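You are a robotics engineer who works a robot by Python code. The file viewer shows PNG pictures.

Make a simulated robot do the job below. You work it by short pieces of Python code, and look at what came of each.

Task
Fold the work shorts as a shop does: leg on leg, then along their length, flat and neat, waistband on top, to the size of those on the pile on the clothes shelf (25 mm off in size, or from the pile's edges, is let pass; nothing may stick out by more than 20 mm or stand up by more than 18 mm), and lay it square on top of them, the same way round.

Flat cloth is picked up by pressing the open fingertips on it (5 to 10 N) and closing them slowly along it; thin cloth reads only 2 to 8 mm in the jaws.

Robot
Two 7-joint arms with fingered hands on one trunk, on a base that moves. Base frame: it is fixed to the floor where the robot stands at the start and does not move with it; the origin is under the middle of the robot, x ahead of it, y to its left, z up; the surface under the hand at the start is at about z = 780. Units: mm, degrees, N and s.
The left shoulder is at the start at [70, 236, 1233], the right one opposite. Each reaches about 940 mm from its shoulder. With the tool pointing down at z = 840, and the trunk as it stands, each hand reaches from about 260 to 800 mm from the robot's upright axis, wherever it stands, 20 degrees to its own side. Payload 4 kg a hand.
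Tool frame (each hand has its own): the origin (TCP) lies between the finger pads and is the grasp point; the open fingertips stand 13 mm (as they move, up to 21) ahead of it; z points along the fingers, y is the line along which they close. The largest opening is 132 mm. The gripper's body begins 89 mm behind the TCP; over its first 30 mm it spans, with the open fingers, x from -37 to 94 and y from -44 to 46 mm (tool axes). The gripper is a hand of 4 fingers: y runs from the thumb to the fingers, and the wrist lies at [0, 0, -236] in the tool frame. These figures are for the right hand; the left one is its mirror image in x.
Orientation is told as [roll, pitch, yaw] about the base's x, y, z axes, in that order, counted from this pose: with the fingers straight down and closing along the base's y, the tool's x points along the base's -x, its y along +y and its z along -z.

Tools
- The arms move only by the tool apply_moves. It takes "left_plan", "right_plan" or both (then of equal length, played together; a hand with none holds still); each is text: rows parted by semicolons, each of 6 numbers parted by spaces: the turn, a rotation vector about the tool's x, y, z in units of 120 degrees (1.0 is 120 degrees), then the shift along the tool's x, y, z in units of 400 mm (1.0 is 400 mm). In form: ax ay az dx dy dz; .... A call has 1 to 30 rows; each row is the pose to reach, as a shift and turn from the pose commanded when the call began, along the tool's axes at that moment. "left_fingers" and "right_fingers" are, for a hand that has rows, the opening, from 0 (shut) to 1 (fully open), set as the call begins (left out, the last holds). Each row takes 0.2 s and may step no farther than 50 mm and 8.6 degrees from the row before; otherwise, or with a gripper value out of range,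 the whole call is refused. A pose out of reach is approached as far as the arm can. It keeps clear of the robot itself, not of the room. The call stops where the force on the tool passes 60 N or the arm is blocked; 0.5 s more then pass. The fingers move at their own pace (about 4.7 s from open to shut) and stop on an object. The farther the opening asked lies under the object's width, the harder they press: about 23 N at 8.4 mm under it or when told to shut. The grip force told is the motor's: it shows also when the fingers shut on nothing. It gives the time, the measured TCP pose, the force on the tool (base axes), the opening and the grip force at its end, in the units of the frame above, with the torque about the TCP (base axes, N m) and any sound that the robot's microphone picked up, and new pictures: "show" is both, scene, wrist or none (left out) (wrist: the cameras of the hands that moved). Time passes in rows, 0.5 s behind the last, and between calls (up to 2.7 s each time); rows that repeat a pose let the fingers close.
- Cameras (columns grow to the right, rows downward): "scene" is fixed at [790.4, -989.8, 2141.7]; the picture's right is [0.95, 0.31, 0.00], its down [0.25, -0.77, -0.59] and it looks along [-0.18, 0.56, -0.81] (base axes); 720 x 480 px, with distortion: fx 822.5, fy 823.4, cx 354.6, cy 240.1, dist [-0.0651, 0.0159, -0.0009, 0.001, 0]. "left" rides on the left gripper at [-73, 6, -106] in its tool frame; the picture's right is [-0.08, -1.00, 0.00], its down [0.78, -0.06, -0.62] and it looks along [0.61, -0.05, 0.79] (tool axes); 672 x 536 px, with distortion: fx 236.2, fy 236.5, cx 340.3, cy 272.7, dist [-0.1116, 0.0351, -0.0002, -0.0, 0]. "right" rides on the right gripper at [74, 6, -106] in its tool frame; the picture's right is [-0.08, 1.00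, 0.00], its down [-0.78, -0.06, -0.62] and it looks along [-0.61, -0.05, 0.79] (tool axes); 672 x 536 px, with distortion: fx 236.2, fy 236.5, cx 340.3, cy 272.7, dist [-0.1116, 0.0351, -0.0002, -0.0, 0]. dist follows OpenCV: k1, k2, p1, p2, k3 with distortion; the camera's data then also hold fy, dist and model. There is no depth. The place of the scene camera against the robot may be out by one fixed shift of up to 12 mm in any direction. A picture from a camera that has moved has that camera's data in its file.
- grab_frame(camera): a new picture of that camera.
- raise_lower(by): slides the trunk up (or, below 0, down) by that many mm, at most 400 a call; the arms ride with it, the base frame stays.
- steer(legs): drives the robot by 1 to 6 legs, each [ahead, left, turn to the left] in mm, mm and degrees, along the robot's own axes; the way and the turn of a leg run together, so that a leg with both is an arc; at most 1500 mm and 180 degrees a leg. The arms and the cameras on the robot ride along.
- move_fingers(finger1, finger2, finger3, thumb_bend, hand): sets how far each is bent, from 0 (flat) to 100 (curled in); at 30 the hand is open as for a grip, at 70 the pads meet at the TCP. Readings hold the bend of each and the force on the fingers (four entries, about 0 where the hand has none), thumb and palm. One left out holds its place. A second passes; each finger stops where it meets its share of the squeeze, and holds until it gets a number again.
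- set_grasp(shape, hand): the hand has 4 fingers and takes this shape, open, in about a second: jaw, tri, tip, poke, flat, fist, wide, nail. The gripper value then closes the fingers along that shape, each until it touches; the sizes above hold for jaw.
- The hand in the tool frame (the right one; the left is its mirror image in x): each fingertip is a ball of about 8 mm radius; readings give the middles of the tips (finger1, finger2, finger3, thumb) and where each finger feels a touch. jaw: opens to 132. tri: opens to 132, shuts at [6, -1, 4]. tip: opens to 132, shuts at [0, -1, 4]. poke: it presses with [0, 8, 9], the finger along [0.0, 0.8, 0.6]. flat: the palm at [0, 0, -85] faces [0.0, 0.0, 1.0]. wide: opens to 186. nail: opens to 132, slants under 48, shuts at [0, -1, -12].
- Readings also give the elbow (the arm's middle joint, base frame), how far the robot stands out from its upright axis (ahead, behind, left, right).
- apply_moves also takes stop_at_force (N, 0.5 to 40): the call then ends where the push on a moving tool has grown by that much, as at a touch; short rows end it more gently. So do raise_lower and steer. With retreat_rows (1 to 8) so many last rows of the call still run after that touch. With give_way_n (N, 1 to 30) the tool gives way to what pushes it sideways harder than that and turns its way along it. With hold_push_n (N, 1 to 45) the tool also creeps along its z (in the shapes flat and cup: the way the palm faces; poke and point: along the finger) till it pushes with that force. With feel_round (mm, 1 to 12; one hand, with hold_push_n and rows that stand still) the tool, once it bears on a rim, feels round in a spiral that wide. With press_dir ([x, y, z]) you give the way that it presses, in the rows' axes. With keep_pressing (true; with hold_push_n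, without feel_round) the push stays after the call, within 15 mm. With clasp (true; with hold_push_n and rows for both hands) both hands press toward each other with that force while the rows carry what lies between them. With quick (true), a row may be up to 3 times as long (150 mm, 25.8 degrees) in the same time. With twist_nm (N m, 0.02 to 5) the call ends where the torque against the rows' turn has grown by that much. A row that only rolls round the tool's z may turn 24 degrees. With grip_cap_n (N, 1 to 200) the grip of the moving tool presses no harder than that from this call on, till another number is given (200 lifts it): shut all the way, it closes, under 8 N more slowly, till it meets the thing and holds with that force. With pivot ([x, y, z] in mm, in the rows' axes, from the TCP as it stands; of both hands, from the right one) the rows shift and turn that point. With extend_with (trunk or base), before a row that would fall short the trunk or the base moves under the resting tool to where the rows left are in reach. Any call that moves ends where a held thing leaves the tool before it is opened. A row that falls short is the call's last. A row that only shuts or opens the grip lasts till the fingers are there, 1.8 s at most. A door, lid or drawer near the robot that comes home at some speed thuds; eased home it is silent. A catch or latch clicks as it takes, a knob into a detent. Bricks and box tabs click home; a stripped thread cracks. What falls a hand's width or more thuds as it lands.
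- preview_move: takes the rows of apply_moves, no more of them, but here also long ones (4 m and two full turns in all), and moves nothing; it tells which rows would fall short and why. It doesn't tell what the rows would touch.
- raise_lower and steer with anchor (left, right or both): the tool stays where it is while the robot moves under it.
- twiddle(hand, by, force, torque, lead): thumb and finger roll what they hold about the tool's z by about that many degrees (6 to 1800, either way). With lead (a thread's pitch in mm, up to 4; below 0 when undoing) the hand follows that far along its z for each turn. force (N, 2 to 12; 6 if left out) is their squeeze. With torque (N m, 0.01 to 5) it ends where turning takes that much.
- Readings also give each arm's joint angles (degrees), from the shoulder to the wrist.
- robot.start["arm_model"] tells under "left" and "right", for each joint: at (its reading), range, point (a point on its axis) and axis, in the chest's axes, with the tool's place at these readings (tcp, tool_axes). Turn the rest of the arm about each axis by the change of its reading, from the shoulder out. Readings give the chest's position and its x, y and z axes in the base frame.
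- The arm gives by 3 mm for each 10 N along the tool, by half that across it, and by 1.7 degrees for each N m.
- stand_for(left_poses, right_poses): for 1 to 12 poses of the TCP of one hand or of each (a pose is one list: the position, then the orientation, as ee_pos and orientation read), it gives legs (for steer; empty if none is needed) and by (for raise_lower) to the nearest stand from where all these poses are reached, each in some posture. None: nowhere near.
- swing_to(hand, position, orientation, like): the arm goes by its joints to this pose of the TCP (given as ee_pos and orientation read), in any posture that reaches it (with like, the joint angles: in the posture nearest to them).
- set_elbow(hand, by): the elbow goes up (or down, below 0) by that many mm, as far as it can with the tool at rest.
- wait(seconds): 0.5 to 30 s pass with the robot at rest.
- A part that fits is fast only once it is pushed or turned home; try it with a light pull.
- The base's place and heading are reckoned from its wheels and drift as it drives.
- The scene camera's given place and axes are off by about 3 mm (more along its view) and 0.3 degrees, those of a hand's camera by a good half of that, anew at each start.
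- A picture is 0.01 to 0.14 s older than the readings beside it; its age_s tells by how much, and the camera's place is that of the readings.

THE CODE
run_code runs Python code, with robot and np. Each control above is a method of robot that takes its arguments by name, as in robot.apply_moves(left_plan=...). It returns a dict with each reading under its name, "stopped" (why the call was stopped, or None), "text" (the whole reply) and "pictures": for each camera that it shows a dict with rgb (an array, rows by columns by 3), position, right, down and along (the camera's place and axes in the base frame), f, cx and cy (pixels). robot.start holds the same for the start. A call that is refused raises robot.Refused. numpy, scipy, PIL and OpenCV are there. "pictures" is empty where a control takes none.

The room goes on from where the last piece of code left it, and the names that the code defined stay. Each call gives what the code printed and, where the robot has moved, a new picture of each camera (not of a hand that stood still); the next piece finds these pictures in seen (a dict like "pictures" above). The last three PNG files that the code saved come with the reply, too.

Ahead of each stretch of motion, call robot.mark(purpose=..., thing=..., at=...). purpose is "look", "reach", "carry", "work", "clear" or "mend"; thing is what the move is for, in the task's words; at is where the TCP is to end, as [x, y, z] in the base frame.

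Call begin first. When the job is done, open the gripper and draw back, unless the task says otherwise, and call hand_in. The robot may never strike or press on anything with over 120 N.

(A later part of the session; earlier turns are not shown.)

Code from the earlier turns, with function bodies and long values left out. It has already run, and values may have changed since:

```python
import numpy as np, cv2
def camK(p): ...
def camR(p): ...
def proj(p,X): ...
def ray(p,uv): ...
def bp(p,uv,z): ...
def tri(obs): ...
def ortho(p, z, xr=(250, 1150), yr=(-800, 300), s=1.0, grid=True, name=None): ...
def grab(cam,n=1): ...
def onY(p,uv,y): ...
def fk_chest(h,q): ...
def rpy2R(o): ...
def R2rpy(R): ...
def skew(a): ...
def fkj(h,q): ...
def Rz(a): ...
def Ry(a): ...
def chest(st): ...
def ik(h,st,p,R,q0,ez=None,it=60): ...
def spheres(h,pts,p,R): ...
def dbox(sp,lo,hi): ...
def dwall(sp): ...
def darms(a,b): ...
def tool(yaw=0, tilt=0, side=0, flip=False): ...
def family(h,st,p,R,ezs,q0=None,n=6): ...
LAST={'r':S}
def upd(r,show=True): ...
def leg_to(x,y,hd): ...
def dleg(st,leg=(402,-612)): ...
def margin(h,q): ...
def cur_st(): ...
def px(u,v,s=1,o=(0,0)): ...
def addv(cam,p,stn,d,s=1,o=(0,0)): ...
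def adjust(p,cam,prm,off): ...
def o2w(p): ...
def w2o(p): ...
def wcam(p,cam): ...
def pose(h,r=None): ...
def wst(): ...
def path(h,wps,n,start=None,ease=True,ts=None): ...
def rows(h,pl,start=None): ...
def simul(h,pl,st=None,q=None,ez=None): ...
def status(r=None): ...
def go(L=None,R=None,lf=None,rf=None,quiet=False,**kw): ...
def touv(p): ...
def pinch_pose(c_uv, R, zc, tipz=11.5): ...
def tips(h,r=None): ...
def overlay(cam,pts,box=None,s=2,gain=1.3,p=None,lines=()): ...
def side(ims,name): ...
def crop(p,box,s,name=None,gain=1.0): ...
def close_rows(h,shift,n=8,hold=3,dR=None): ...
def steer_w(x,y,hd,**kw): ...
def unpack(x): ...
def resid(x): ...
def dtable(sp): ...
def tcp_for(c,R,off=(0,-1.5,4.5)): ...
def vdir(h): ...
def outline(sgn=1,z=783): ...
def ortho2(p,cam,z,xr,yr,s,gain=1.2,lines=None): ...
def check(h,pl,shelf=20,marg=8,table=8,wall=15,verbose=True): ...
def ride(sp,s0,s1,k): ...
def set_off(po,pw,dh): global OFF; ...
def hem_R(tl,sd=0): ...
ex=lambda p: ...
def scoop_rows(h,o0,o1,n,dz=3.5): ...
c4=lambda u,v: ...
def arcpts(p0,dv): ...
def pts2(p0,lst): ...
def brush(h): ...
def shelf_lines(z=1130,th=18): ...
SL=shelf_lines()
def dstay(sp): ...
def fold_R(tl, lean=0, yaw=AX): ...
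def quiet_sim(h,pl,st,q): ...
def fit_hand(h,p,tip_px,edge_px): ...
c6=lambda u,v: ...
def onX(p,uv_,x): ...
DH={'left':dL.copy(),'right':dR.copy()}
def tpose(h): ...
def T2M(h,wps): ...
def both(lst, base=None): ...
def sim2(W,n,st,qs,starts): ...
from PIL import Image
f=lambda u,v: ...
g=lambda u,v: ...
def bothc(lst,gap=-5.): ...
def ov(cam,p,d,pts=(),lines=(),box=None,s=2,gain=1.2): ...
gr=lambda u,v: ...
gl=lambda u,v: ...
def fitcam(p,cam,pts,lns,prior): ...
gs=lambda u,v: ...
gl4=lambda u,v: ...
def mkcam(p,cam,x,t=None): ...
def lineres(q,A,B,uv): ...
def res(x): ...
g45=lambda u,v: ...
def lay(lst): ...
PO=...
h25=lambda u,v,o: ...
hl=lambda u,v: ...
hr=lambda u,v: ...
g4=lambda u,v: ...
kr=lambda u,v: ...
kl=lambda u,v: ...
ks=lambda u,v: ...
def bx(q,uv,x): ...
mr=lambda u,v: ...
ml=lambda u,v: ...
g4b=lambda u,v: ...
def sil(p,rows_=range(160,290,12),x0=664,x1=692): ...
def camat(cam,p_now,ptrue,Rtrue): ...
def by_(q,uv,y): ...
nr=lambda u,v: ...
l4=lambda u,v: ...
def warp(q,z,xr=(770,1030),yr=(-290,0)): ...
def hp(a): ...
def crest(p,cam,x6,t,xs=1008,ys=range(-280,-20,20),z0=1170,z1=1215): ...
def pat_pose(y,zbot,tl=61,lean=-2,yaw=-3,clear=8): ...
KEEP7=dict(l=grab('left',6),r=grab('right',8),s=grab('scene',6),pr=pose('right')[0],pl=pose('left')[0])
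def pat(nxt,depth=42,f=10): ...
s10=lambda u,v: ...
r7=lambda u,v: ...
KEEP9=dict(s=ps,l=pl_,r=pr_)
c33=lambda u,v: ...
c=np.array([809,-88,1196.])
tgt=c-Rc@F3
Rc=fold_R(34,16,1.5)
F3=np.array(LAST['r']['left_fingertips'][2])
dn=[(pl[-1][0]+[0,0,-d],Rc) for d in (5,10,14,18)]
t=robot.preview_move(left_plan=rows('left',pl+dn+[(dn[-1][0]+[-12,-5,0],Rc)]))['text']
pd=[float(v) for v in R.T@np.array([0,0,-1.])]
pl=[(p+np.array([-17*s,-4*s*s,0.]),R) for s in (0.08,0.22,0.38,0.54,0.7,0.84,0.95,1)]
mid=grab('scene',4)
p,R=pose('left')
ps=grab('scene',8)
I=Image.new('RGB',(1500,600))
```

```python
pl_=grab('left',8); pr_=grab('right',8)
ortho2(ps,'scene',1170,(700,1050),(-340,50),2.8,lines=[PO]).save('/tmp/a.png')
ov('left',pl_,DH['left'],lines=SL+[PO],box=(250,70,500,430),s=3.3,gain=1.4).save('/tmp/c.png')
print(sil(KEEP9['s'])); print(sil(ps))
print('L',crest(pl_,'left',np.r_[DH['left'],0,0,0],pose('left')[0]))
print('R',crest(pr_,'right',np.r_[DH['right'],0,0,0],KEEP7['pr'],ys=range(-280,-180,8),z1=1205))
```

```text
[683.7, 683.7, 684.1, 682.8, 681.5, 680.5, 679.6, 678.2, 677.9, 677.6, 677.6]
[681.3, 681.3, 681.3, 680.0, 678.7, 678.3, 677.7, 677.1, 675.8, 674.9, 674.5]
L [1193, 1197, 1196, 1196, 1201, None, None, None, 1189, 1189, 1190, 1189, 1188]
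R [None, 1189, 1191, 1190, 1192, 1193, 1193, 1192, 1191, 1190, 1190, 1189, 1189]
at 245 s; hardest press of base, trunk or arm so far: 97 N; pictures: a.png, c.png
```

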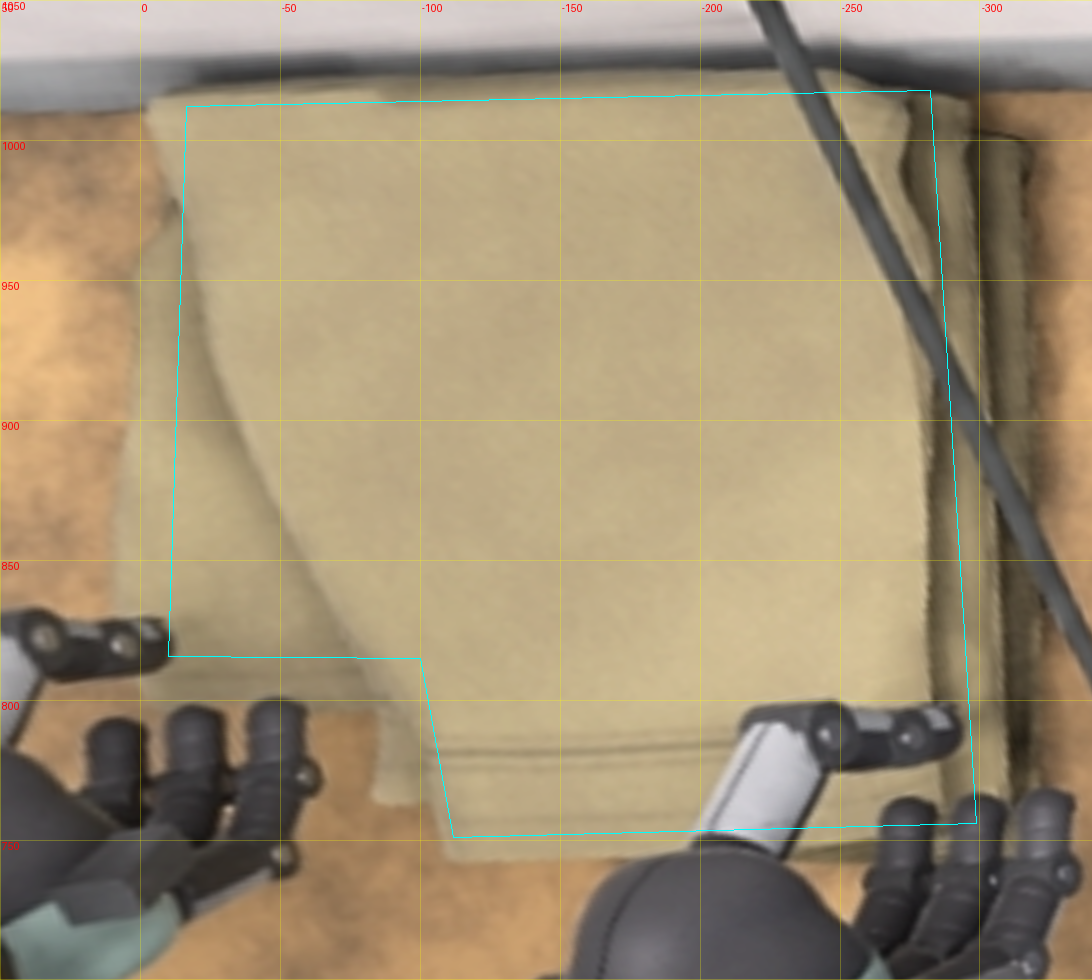

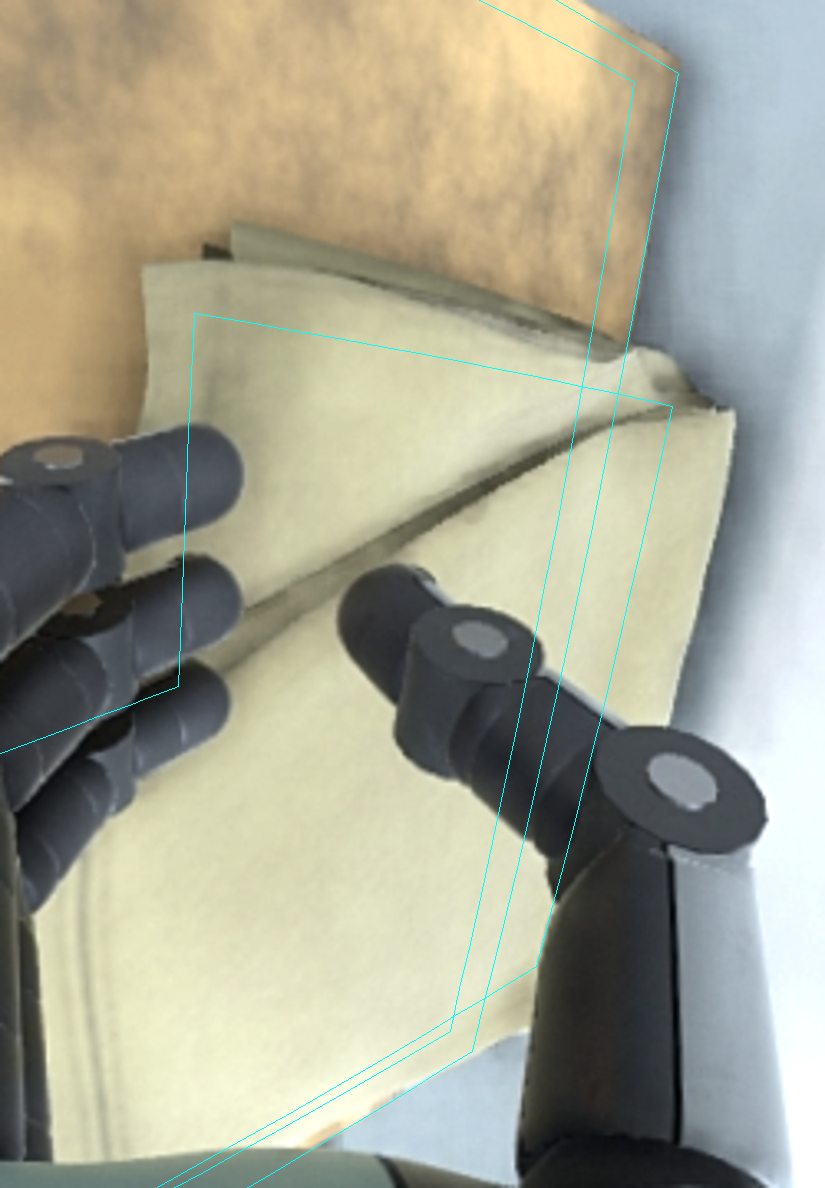

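```python
KEEP11=dict(s=ps,l=pl_,pl=pose('left')[0])
F2=np.array([0.6,16.4,5.7]); Rc=fold_R(34,1,1.5)
c=np.array([853,-14,1196.]); tgt=c-Rc@F2
pl=path('left',T2M('left',[(tgt+[-22,-12,12],fold_R(34,7,1.5)),(tgt,Rc)]),6)
full=pl+[(pl[-1][0]+[0,0,-28],Rc),(pl[-1][0]+[18,-3,-28],Rc)]
ok,o=check('left',full); print([int(dstay(x['sp']+np.r_[DH['left'],0])) for x in o])
t=robot.preview_move(left_plan=rows('left',full))['text']; print(t.split('\n')[0])
if t.startswith('every'):
    robot.mark(purpose="work",thing="inner leg of the work shorts",at=[float(v) for v in w2o(tgt+[18,-3,-22])])
    r=go(pl,None,quiet=True)
    p,R=pose('left'); r=go(path('left',[(p+[0,0,-29.],R)],6,ease=False),None,stop_at_force=5,quiet=True)
    print((tips('left')+DH['left']).round(1)); s0_=grab('scene',4)
    p,R=pose('left'); pd=[float(v) for v in R.T@np.array([0,0,-1.])]
    r=go([(p+np.array([17,-3,0.])*s,R) for s in (0.04,0.2,0.4,0.6,0.8,0.94,1)],None,hold_push_n=7,press_dir=pd)
    ps=grab('scene',6)
    I=Image.new('RGB',(1000,1000)); I.paste(crop(s0_,(500,90,700,190),5,None,1.3),(0,0)); I.paste(crop(ps,(500,90,700,190),5,None,1.3),(0,500)); I.save('/tmp/a.png')
```

```text
left err 0 shelf 59 wall 138 table 413 end q [ 117.   36. -130.  108.  -49.  -18.  -23.] elbow [ 559.  194. 1571.]
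   joint margin 12 elbow z [1624, 1605, 1573]
[126, 112, 98, 85, 71, 62, 53, 44]
every row is in reach
   >> ["left joints allow a turn about the tool's z of: [150.0, -200.0]", 'hardest press of base, trunk or arm so far: 97 N', 'stops so far: 1']
   >> ["left joints allow a turn about the tool's z of: [150.0, -200.0]", 'hardest press of base, trunk or arm so far: 97 N', 'stops so far: 1', "stopped in row 6 (left hand): the force on the tool changed by as much as was asked; the commanded pose now lies on the row's line, as far along as the tool got"]
[[ 852.2    9.5 1173.9]
 [ 853.7  -12.6 1174.6]
 [ 853.7  -35.7 1174.7]
 [ 879.6  -13.1 1193.8]]
t 250.5 stopped: None stance [ 232.8 -239.5    2.  1455.1]
  left [ 870.    -4.9 1185. ] rpy [-33.6  -1.1  92. ] F [-4.2, 0.7, 7.3] open 15.5 grip 0.0 elbow [ 555.  205. 1560.] shelf 65 q [ 115.   38. -125.  109.  -54.  -19.  -24.]
      tips [[-22.6, 16.4, 5.7], [-1.0, 17.4, 5.1], [23.0, 16.1, 4.8], [0.6, -17.0, 3.6]] ff [0.1, 0.1, 0.0, 0.0, 0.0, 0.1]
  right [ 771.7 -349.2 1260.6] rpy [-33.7   0.2  94. ] F [0.6, -0.6, -0.1] open 15.1 grip 0.0 elbow [ 574. -623. 1624.] shelf 141 q [ 126.   32. -115.  129.  -69.  -14.    2.]
      tips [[22.9, 16.0, 4.8], [0.1, 16.7, 5.9], [-23.5, 15.5, 5.0], [-0.6, -17.1, 2.9]] ff [0.0, 0.0, 0.0, 0.0, 0.0, 0.0]
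   >> ["left joints allow a turn about the tool's z of: [150.0, -200.0]", 'hardest press of base, trunk or arm so far: 97 N', 'stops so far: 1']
at 251 s; hardest press of base, trunk or arm so far: 97 N; pictures: scene, left, a.png
```

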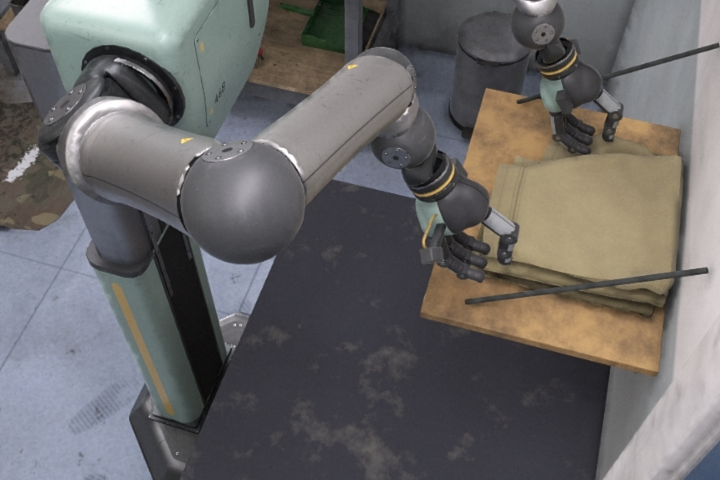

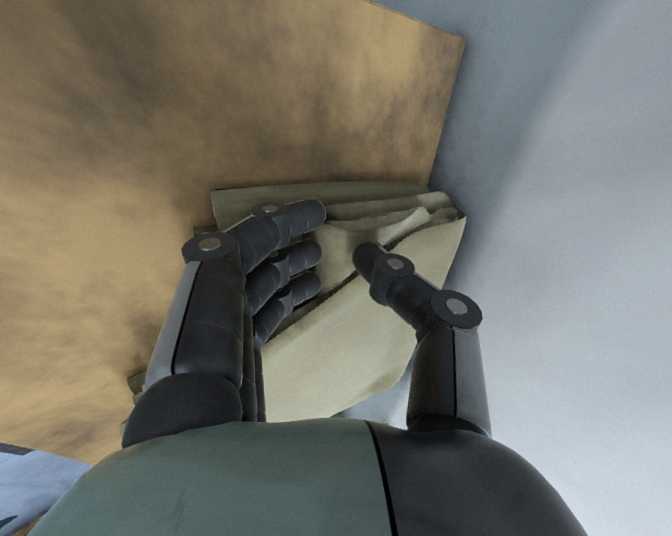

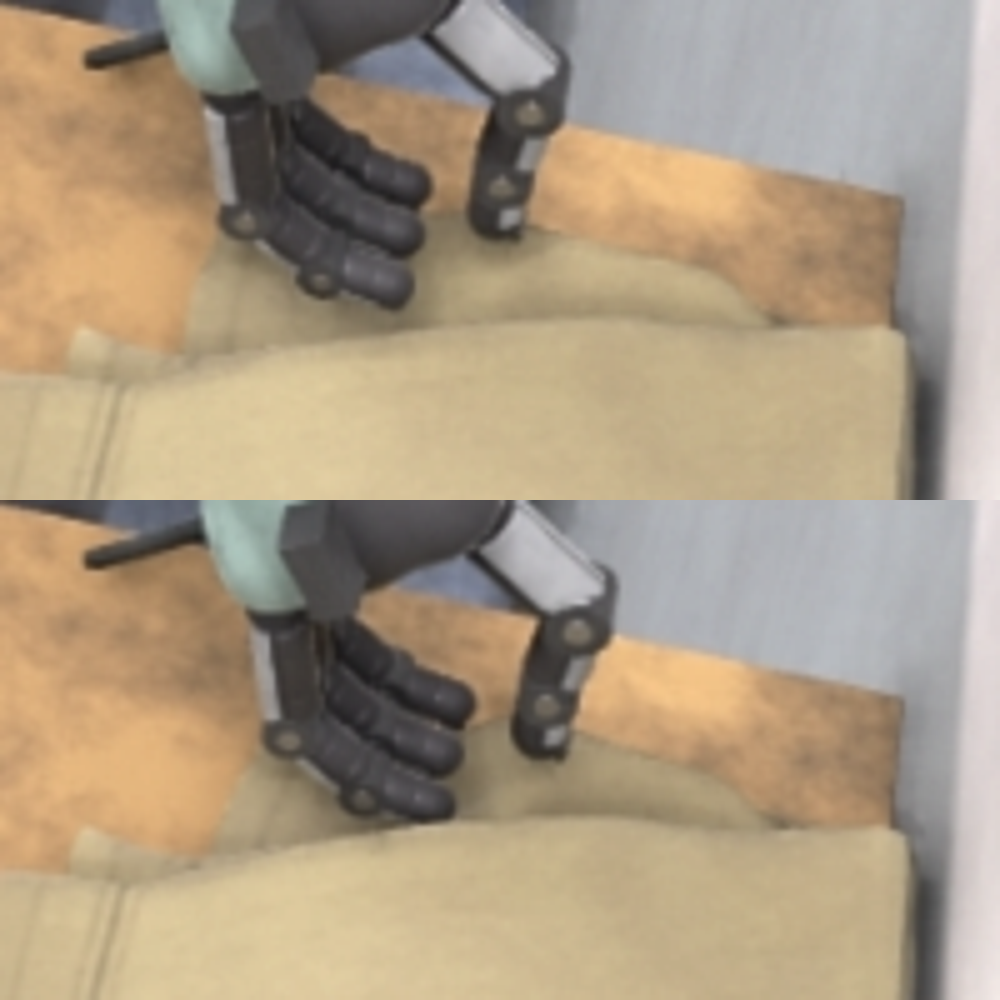

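```python
import inspect
print(pose('left')); print(pose('right')); print(tpose('left'))
```

```text
(array([ 870. ,   -4.9, 1185. ]), array([[ 0. , -0.8,  0.6],
       [-1. , -0. ,  0. ],
       [-0. , -0.6, -0.8]]))
(array([ 771.7, -349.2, 1260.6]), array([[ 0.1, -0.8,  0.6],
       [-1. , -0.1,  0. ],
       [ 0. , -0.6, -0.8]]))
(array([ 878. ,  -16.4, 1187.5]), array([[ 0. , -0.8,  0.6],
       [-1. , -0. ,  0. ],
       [-0. , -0.6, -0.8]]))
at 251 s; hardest press of base, trunk or arm so far: 97 N; pictures: none, as the robot has not moved
```

```python
p0,R0h=pose('left')
Rt=fold_R(36,-5,1.5)
wps=[(p0+[0,0,22],R0h),(p0+[-12,-1,55],R0h)]+T2M('left',[((810,-25,1300),Rt)])
pl=path('left',wps,10)
ok,o=check('left',pl); print(ok,[round(x['err'],1) for x in o])
for p,R in pl: print(p.round(1))
```

```text
left err 0 shelf 75 wall 141 table 429 end q [ 129.   50. -119.  125.  -62.  -11.  -19.] elbow [ 485.  253. 1600.]
   joint margin 19 elbow z [1564, 1587, 1598, 1599]
True [np.float64(0.0), np.float64(0.0), np.float64(0.0), np.float64(0.0), np.float64(0.0), np.float64(0.0), np.float64(0.0), np.float64(0.0), np.float64(0.0), np.float64(0.0)]
[ 870.    -4.9 1194.8]
[ 870.    -4.9 1207.9]
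[ 866.1   -5.2 1223.8]
[ 858.1   -5.9 1239.7]
[ 849.7   -6.8 1253.8]
[ 839.9   -8.  1266.9]
[ 829.4   -9.5 1278.3]
[ 818.9  -11.  1287.2]
[ 809.4  -12.4 1293.6]
[ 802.   -13.5 1297.5]
at 251 s; hardest press of base, trunk or arm so far: 97 N; pictures: none, as the robot has not moved
```

```python
robot.mark(purpose='clear',thing='work shorts',at=[float(v) for v in w2o(pl[-1][0])])
r=go(L=pl,show='both')
S=grab('scene',6)
I=ortho2(S,'scene',1172,(700,1050),(-340,50),2.8,lines=[PO]); I.save('o1.png')
Lc=grab('left',4)
I2=ortho2(Lc,'left',1172,(700,1050),(-340,50),2.8,lines=[PO]); I2.save('o2.png')
```

```text
t 253.1 stopped: None stance [ 232.9 -239.5    2.  1454.6]
  left [ 803.3  -12.8 1294. ] rpy [-36.2   4.1  88.8] F [-0.1, -0.2, -0.4] open 15.1 grip 0.0 elbow [ 485.  255. 1598.] shelf 172 q [ 129.   50. -118.  126.  -62.  -12.  -19.]
      tips [[-22.6, 16.4, 5.7], [-0.2, 16.5, 5.4], [23.0, 16.1, 4.8], [0.6, -17.0, 3.6]] ff [0.0, 0.0, 0.1, 0.0, 0.0, 0.1]
  right [ 772.5 -348.9 1260.3] rpy [-33.7   0.2  94. ] F [0.7, -0.4, -0.4] open 15.1 grip 0.1 elbow [ 573. -623. 1624.] shelf 140 q [ 126.   32. -115.  129.  -69.  -14.    2.]
      tips [[22.9, 16.0, 4.8], [0.1, 16.7, 5.9], [-23.5, 15.5, 5.0], [-0.6, -17.1, 2.9]] ff [0.0, 0.1, 0.0, 0.0, 0.0, 0.0]
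   >> ["left joints allow a turn about the tool's z of: [150.0, -190.0]", 'hardest press of base, trunk or arm so far: 97 N', 'stops so far: 1']
at 253 s; hardest press of base, trunk or arm so far: 97 N; pictures: scene, left, o1.png, o2.png
```

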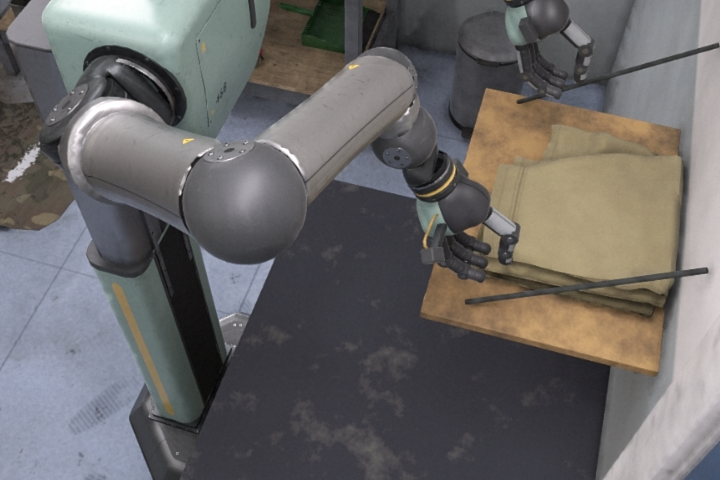

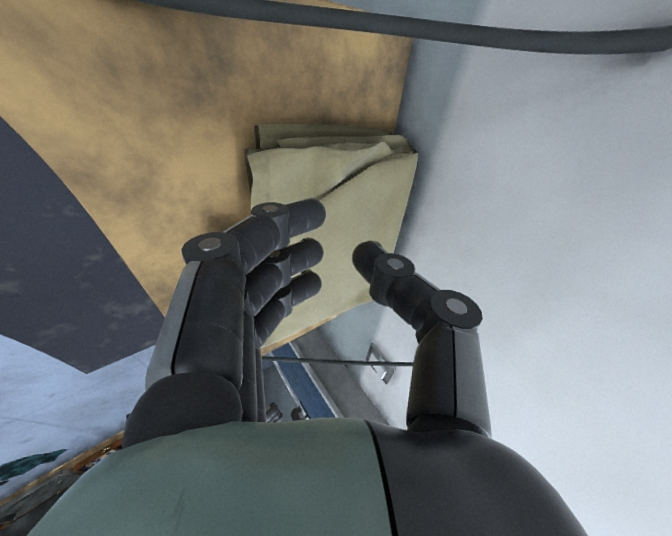

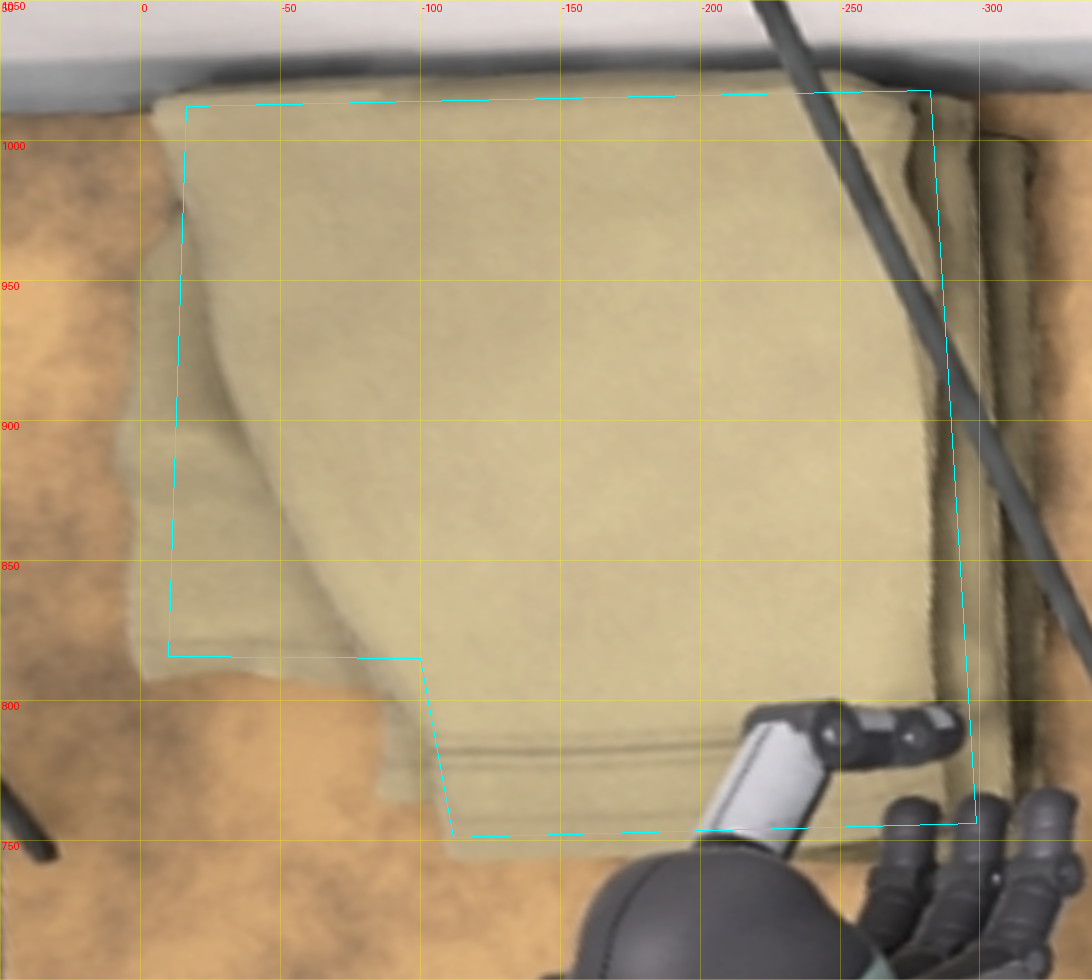

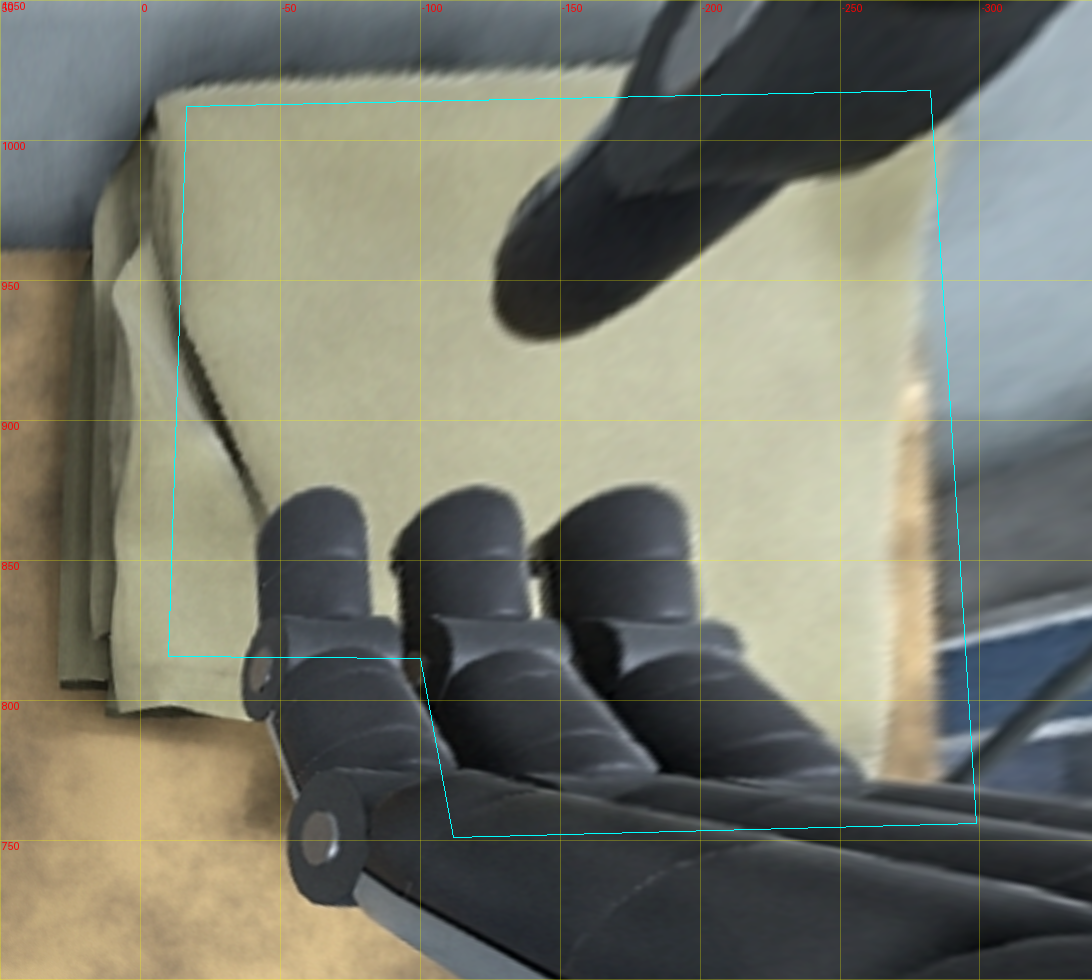

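```python
from PIL import Image
Lc=grab('left',8)
im=Image.fromarray(Lc['rgb']).crop((230,100,440,230)).resize((1260,780),Image.BICUBIC); im.save('o1.png')
Rc=grab('right',8)
Image.fromarray(Rc['rgb']).save('o2.png')
S=grab('scene',8)
im=Image.fromarray(S['rgb']).crop((470,100,710,330)).resize((1200,1150),Image.BICUBIC); im.save('o3.png')
```

```text
at 253 s; hardest press of base, trunk or arm so far: 97 N; pictures: o1.png, o2.png, o3.png
```

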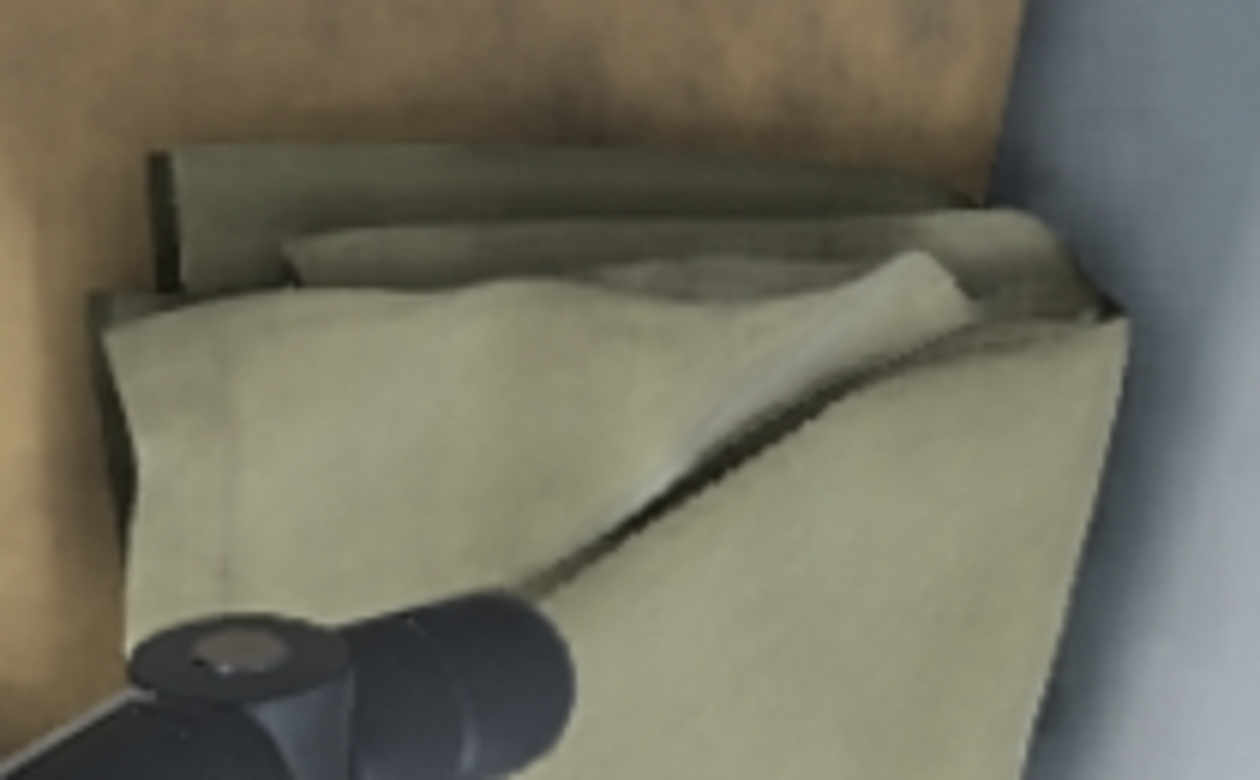

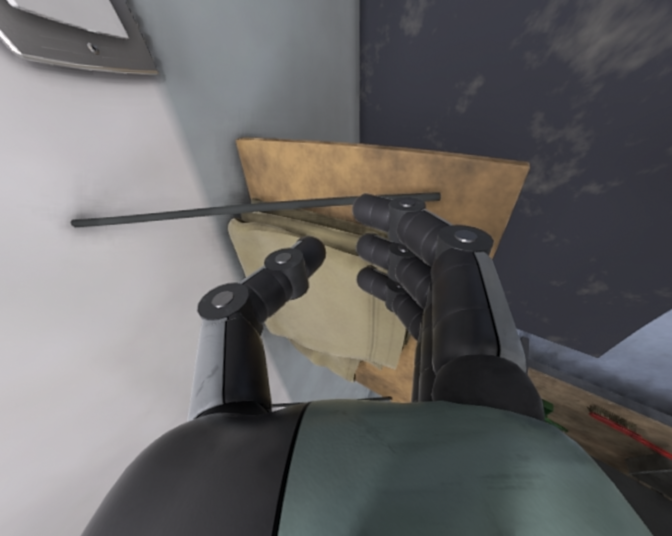

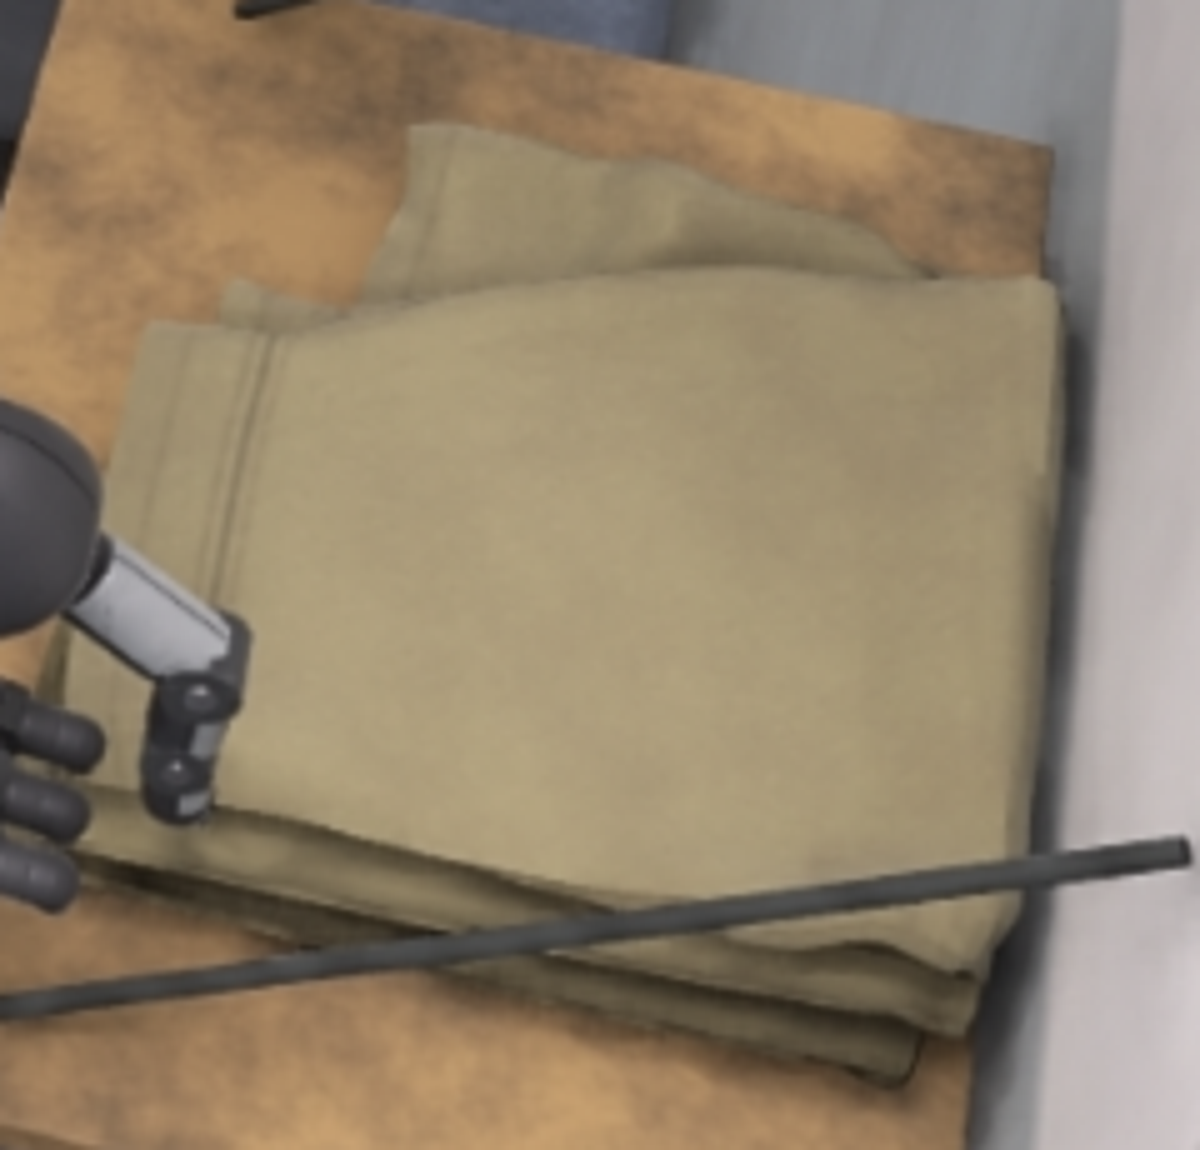

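```python
pL,RL=pose('left'); pR,RR_=pose('right')
plL=path('left',[(pL+[-25,0,20],RL)],7); plR=path('right',[(pR+[-15,0,35],RR_)],7)
print(check('left',plL)[0],check('right',plR)[0])
print([l for l in LAST['r']['text'].split('\n') if l.startswith('stands')])
```

```text
left err 0 shelf 174 wall 213 table 528 end q [ 132.   52. -117.  129.  -65.   -9.  -16.] elbow [ 471.  260. 1605.]
   joint margin 15 elbow z [1596, 1601, 1604]
right err 0 shelf 144 wall 249 table 498 end q [ 130.   33. -113.  131.  -71.   -9.    4.] elbow [ 560. -626. 1644.]
   joint margin 13 elbow z [1626, 1636, 1644]
True True
['stands out: [610.0, 290.0, 560.0, 470.0]']
at 253 s; hardest press of base, trunk or arm so far: 97 N; pictures: none, as the robot has not moved
```

```python
robot.mark(purpose='clear',thing='work shorts',at=[float(v) for v in w2o(plL[-1][0])])
r=go(L=plL,R=plR,lf=1.0,rf=1.0)
robot.mark(purpose='clear',thing='work shorts',at=[float(v) for v in w2o(plL[-1][0]+np.array([-180,-6,0]))])
r=steer_w(53,-245.5,2)
S=grab('scene',8)
I=ortho2(S,'scene',1172,(700,1050),(-340,50),2.8,lines=[PO]); I.save('o1.png')
Lc=grab('left',6); Rc=grab('right',6)
Image.fromarray(Lc['rgb']).resize((1344,1072),Image.BICUBIC).save('o2.png')
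Image.fromarray(Rc['rgb']).resize((1344,1072),Image.BICUBIC).save('o3.png')
```

```text
t 255.6 stopped: None stance [ 232.9 -239.5    2.  1454.1]
  left [ 777.8  -12.9 1313.9] rpy [-36.2   4.1  88.8] F [0.0, -0.1, -0.4] open 131.5 grip 0.2 elbow [ 468.  259. 1608.] shelf 192 q [ 134.   51. -117.  130.  -65.   -9.  -15.]
      tips [[-22.7, 74.8, 5.0], [0.2, 72.6, 4.8], [22.9, 74.2, 4.7], [0.4, -76.1, 3.9]] ff [0.0, 0.0, 0.0, 0.0, 0.0, 0.0]
  right [ 757.3 -349.6 1295.8] rpy [-33.7   0.1  94. ] F [0.5, -0.5, -0.3] open 131.9 grip 0.0 elbow [ 556. -630. 1643.] shelf 176 q [ 130.   33. -112.  132.  -72.   -8.    4.]
      tips [[23.3, 74.4, 4.4], [0.3, 73.7, 4.3], [-22.7, 73.9, 5.3], [-0.4, -75.7, 4.3]] ff [0.0, 0.0, 0.0, 0.1, 0.1, 0.0]
   >> ["left joints allow a turn about the tool's z of: [160.0, -190.0]", "right joints allow a turn about the tool's z of: [170.0, -180.0]", 'hardest press of base, trunk or arm so far: 97 N', 'stops so far: 1']
t 257.7 stopped: None stance [  48.1 -243.     1.7 1454.2]
  left [ 591.5  -17.3 1315.7] rpy [-36.6   4.2  88.8] F [-0.1, -0.1, -0.5] open 131.5 grip 0.0 elbow [ 283.  256. 1608.] shelf 221 q [ 134.   52. -117.  130.  -65.   -9.  -15.]
      tips [[-22.7, 74.8, 5.0], [0.2, 72.6, 4.8], [22.9, 74.2, 4.7], [0.4, -76.1, 3.9]] ff [0.1, 0.0, 0.0, 0.0, 0.0, 0.0]
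  right [ 571.1 -354.5 1296.9] rpy [-33.8   0.1  94.1] F [0.4, -0.4, 0.0] open 131.9 grip 0.1 elbow [ 373. -635. 1642.] shelf 215 q [ 130.   34. -112.  132.  -72.   -8.    4.]
      tips [[23.3, 74.4, 4.4], [0.3, 73.7, 4.3], [-22.7, 73.9, 5.3], [-0.4, -75.7, 4.3]] ff [0.0, 0.0, 0.0, 0.1, 0.1, 0.1]
at 258 s; hardest press of base, trunk or arm so far: 97 N; pictures: scene, right, left, o1.png, o2.png, o3.png
```

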